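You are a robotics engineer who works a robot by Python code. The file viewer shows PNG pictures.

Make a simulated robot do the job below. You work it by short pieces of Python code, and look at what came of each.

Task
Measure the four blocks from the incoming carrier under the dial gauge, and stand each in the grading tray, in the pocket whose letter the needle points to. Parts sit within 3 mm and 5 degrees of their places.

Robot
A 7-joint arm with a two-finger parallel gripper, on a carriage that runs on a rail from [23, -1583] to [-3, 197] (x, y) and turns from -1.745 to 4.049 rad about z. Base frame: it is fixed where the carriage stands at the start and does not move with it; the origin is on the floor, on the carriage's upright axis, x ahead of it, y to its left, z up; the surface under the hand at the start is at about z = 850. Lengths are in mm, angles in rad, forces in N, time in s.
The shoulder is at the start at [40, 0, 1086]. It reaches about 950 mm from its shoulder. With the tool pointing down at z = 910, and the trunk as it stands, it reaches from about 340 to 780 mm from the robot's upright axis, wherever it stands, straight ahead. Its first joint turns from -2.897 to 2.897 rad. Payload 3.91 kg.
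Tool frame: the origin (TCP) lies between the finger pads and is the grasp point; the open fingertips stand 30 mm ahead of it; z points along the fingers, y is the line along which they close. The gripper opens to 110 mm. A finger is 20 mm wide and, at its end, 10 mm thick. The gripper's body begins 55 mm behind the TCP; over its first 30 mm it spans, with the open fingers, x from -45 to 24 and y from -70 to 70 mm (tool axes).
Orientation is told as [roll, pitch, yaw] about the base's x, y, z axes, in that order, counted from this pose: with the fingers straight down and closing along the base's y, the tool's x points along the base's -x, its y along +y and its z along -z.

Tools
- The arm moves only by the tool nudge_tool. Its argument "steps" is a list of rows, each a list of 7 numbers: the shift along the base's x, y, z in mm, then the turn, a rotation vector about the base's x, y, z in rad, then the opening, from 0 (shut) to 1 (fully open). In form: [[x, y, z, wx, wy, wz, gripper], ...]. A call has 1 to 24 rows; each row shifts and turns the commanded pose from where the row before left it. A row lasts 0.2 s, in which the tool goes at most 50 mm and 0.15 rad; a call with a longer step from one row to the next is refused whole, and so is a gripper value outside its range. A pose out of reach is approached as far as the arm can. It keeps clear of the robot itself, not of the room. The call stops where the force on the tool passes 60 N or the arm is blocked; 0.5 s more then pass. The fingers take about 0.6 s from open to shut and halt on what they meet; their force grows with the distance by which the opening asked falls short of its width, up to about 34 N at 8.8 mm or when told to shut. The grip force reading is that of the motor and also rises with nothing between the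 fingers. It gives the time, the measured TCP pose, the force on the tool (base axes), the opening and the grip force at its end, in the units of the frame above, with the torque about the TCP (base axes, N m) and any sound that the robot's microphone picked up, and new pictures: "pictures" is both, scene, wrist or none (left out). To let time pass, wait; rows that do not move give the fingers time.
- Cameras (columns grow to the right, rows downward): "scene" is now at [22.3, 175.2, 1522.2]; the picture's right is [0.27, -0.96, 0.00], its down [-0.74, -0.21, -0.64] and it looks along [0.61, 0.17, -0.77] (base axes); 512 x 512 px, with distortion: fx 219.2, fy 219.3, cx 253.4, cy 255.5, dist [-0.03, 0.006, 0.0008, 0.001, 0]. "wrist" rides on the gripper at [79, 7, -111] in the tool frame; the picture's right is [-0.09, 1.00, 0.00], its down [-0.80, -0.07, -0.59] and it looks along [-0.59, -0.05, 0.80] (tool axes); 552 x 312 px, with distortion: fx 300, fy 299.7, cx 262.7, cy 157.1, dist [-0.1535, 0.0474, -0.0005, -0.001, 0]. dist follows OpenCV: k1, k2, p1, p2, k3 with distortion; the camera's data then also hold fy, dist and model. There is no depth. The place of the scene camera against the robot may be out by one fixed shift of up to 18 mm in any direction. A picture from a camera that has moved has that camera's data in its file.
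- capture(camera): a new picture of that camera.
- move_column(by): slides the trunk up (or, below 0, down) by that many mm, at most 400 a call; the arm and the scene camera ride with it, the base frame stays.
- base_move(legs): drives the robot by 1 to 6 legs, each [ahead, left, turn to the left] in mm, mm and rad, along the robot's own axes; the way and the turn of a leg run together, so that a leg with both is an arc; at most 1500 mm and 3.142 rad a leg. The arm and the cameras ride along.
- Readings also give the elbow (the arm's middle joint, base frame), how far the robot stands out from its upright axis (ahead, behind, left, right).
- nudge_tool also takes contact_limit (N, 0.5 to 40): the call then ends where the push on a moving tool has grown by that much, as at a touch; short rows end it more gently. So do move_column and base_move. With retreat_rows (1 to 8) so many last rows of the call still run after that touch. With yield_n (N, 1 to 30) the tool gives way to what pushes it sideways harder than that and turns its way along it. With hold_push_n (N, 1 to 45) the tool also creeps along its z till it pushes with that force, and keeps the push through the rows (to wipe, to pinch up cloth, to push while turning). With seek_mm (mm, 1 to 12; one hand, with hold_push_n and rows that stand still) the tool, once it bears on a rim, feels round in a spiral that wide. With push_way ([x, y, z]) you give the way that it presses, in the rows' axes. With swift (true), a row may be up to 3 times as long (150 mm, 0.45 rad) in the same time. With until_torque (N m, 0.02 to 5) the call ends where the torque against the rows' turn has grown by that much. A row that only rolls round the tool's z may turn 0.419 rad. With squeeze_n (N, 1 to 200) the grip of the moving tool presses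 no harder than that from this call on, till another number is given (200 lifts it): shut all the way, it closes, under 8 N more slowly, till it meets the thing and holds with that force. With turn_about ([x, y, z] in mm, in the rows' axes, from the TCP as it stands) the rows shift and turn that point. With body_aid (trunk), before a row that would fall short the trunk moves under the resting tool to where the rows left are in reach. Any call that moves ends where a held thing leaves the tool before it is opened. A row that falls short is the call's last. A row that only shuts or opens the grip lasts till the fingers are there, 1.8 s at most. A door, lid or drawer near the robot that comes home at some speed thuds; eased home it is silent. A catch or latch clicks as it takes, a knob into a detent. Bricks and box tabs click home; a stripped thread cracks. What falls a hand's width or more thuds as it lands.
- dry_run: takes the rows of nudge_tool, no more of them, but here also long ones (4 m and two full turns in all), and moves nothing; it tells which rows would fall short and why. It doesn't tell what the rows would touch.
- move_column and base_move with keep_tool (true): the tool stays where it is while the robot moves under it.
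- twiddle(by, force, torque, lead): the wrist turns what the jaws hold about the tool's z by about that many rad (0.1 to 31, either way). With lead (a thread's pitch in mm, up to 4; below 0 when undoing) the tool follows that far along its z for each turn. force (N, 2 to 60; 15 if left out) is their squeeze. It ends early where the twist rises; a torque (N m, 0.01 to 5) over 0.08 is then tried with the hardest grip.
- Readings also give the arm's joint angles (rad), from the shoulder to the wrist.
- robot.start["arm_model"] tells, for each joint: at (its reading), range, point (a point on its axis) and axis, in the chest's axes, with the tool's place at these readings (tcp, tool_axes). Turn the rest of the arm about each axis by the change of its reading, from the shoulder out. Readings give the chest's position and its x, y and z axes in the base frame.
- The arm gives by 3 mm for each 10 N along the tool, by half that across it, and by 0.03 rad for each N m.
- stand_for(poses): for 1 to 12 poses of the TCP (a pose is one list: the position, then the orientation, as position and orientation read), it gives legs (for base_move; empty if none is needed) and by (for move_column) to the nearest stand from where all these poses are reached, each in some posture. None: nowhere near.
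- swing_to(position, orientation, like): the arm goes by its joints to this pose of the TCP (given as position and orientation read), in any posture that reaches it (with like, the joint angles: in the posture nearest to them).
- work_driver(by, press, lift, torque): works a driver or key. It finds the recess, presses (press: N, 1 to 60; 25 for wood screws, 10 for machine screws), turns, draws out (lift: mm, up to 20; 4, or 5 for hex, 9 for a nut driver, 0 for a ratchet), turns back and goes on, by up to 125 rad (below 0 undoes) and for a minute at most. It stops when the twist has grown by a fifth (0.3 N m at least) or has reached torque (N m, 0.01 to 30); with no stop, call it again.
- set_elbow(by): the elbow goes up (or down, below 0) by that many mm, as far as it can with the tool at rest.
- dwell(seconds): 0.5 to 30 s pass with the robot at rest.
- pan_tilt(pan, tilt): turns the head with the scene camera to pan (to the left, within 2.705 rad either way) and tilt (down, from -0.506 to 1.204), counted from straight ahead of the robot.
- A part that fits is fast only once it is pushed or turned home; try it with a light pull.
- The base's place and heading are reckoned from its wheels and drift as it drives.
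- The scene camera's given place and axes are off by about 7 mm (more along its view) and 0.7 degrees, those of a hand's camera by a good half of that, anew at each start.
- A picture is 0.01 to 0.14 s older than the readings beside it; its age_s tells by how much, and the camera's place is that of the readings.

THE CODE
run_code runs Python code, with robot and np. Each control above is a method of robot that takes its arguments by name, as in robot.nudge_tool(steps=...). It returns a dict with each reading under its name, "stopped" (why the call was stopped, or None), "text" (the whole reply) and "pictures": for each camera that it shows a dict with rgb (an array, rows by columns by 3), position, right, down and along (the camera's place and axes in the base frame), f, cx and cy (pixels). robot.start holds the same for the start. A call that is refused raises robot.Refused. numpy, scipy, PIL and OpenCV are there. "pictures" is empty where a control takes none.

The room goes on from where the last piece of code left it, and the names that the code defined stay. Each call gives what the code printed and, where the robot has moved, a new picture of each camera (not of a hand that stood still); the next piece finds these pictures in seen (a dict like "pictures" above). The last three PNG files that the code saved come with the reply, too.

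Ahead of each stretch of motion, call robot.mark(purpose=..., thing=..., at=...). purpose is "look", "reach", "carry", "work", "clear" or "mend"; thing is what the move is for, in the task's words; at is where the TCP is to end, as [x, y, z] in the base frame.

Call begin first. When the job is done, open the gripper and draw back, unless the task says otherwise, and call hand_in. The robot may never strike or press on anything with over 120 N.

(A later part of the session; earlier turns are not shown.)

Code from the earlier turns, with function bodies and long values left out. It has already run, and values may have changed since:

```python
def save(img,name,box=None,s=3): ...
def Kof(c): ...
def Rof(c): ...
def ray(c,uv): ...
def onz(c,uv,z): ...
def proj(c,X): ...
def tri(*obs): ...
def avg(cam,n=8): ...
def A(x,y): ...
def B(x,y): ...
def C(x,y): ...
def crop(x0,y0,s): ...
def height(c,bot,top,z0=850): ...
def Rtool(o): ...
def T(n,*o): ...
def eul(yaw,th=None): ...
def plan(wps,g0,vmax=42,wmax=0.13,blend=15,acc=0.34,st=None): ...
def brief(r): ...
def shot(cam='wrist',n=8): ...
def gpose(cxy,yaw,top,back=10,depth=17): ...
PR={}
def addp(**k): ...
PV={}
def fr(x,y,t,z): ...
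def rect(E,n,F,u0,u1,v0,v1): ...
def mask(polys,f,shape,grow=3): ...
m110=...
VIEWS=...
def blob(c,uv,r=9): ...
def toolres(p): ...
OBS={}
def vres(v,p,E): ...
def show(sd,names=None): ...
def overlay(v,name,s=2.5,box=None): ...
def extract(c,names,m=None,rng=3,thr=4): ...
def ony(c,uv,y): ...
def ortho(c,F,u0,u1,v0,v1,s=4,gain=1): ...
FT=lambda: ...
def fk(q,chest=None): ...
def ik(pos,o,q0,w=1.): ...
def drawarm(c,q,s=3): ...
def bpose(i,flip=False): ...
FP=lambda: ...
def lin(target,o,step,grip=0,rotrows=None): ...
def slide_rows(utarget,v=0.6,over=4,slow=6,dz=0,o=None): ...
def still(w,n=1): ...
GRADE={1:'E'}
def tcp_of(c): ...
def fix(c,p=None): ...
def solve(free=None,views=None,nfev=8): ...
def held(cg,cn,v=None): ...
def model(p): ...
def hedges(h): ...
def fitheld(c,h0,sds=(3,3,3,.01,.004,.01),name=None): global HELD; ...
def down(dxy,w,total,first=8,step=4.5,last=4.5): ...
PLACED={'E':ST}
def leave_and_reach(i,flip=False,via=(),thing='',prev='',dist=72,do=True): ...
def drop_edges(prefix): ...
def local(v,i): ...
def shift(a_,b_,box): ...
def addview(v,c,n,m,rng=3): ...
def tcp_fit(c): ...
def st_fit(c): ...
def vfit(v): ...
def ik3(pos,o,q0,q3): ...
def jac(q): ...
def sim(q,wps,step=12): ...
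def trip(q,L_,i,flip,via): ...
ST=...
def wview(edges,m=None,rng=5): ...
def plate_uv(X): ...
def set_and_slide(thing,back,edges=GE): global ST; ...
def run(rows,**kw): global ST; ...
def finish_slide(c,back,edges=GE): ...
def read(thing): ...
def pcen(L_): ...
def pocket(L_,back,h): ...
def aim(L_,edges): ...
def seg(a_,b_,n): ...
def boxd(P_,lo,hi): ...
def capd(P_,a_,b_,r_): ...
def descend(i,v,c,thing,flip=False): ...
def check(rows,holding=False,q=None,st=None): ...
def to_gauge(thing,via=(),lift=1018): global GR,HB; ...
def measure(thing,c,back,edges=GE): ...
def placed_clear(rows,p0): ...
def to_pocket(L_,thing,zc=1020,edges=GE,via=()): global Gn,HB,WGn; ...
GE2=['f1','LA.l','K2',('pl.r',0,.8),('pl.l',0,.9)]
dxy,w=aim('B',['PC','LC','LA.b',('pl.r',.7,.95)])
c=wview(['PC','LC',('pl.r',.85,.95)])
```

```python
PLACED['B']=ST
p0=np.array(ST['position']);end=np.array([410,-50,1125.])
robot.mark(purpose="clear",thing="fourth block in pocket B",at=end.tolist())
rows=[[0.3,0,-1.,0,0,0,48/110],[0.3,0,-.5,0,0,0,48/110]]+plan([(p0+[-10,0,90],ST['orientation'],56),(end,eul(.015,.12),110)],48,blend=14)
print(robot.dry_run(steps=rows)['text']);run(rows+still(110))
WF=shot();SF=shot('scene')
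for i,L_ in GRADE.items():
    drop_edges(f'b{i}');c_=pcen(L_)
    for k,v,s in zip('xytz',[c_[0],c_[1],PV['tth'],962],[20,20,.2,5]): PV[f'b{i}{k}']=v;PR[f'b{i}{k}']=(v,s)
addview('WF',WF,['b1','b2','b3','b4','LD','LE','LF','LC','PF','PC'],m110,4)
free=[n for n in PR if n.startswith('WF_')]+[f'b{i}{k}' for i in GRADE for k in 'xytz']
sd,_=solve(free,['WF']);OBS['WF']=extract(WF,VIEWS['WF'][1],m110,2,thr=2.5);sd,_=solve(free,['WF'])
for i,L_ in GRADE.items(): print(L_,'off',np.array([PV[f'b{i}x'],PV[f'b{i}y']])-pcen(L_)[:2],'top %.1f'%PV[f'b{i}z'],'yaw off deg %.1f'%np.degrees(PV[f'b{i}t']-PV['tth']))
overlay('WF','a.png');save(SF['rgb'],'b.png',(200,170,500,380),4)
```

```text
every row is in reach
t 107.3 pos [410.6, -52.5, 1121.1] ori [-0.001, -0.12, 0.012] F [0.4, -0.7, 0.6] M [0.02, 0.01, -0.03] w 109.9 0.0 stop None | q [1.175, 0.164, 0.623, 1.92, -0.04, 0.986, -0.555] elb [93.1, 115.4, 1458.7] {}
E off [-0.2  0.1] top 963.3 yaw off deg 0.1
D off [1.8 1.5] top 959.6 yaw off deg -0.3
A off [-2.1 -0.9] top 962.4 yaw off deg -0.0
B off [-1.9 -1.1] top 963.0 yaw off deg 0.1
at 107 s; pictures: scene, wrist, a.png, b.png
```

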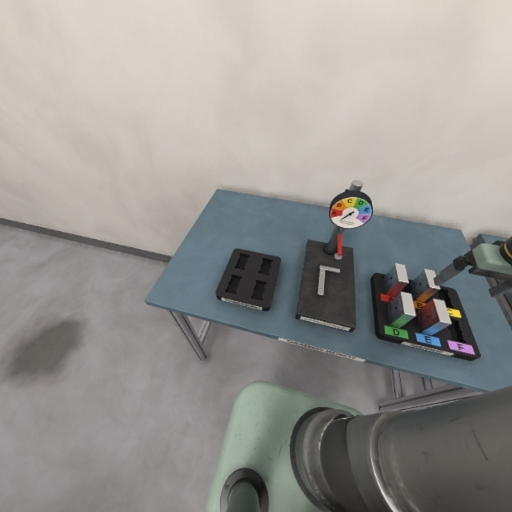

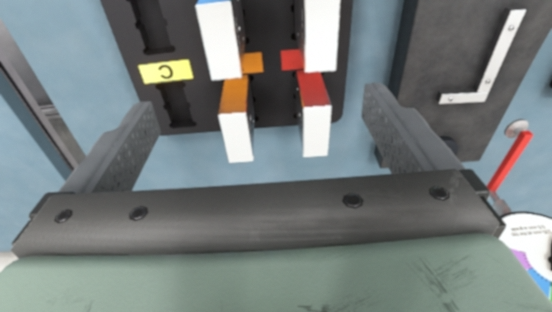

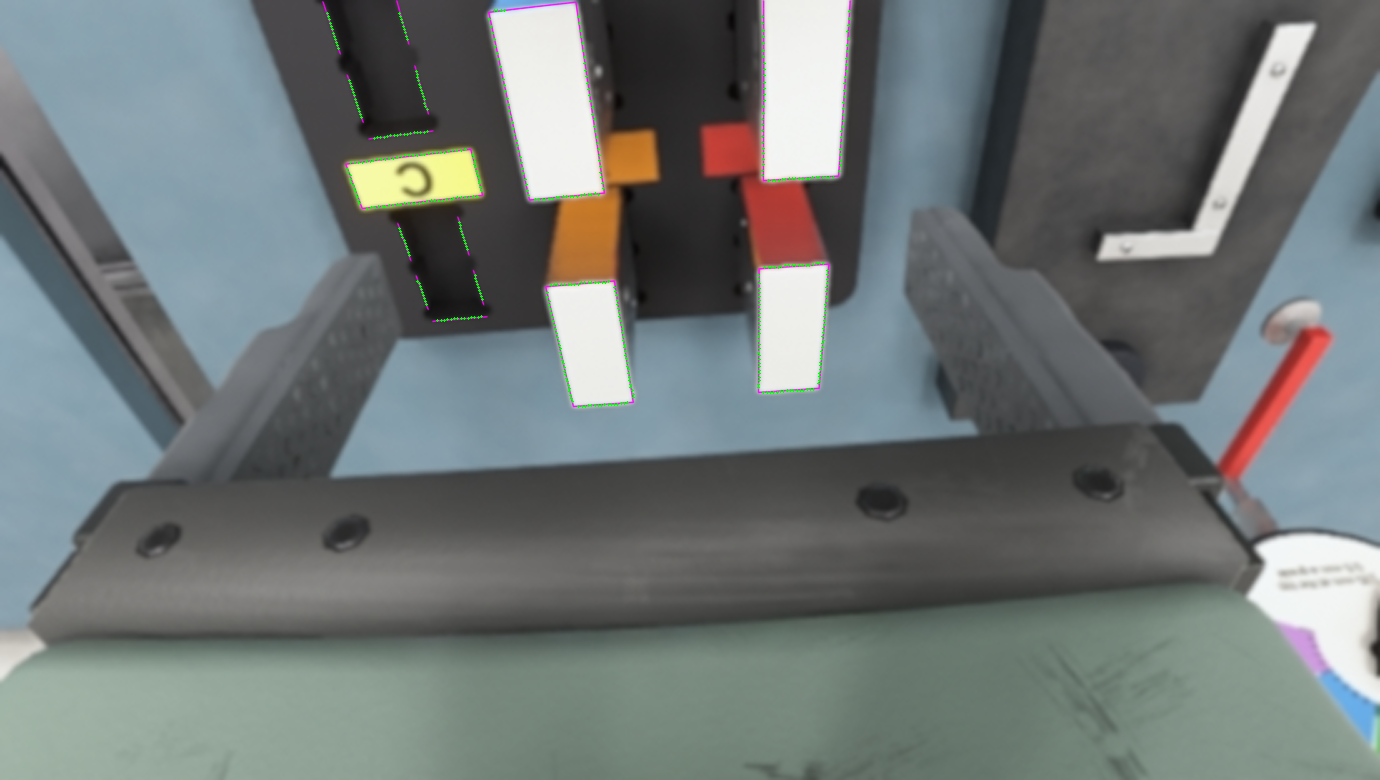

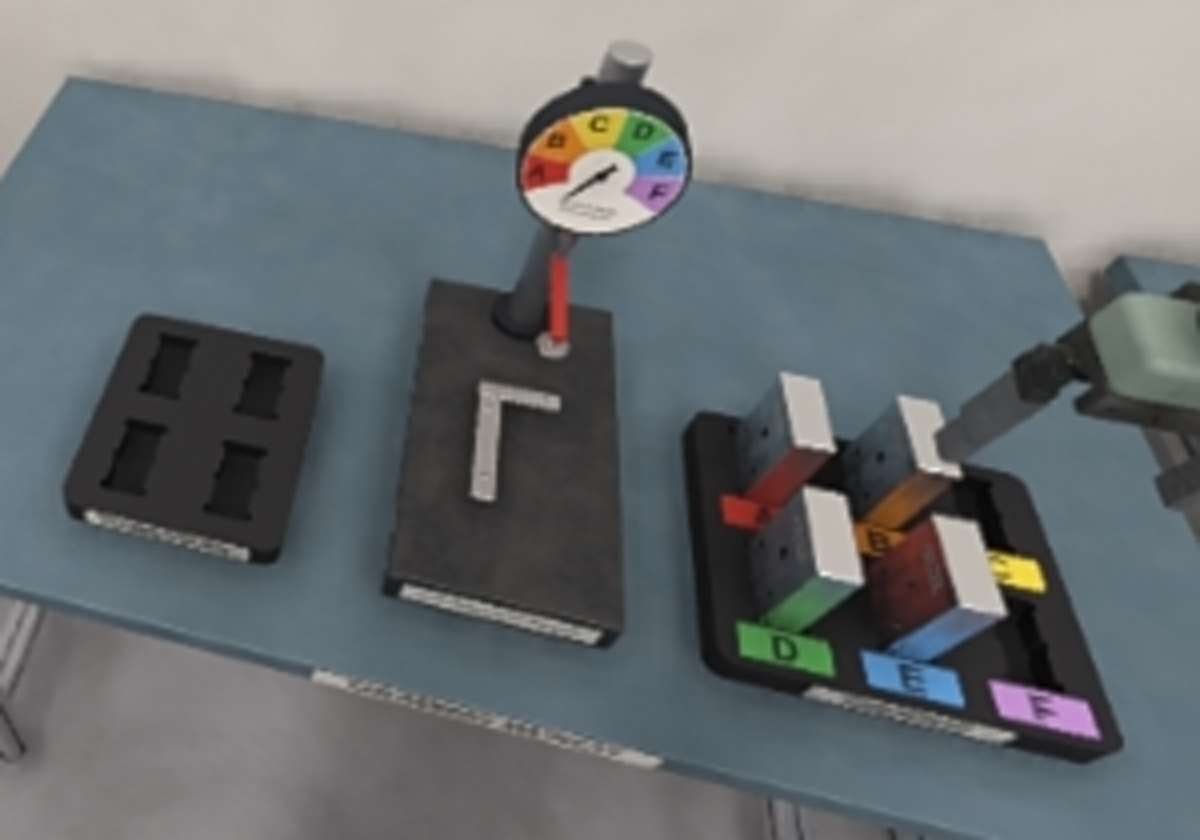

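```python
Wz=avg('wrist',20)
save(Wz['rgb'][205:260,495:552][::-1,::-1].copy(),'a.png',None,16)
```

```text
at 107 s; pictures: a.png
```

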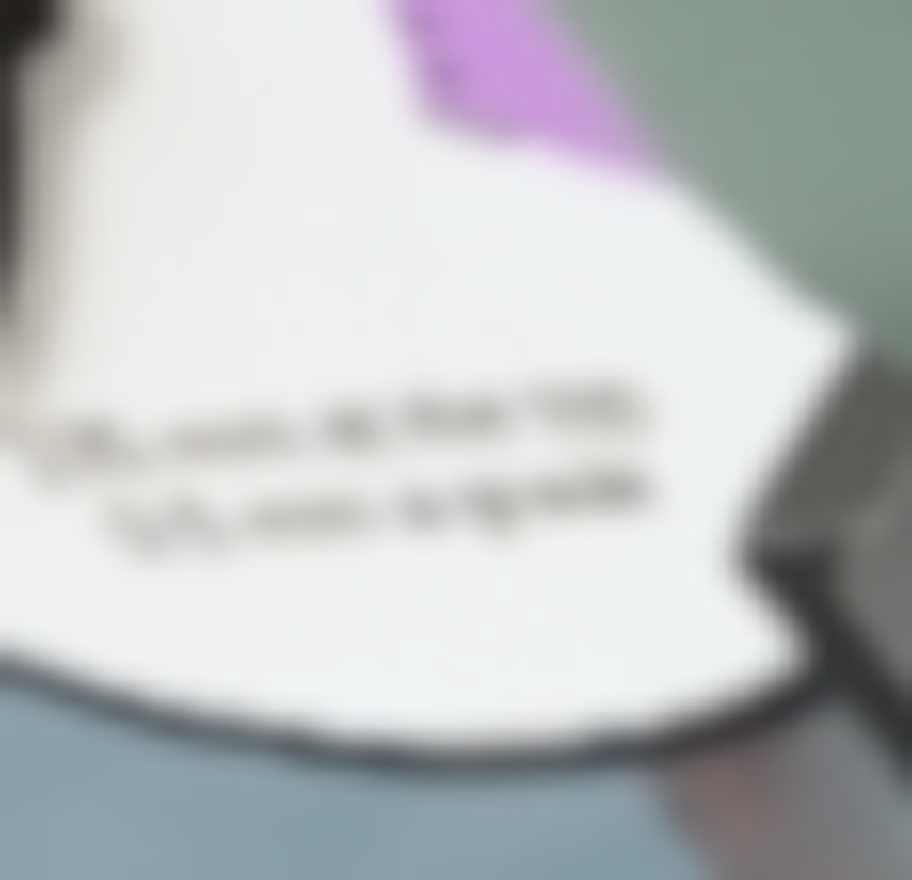

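Request:
hand_in()

```text
Handed in.
```

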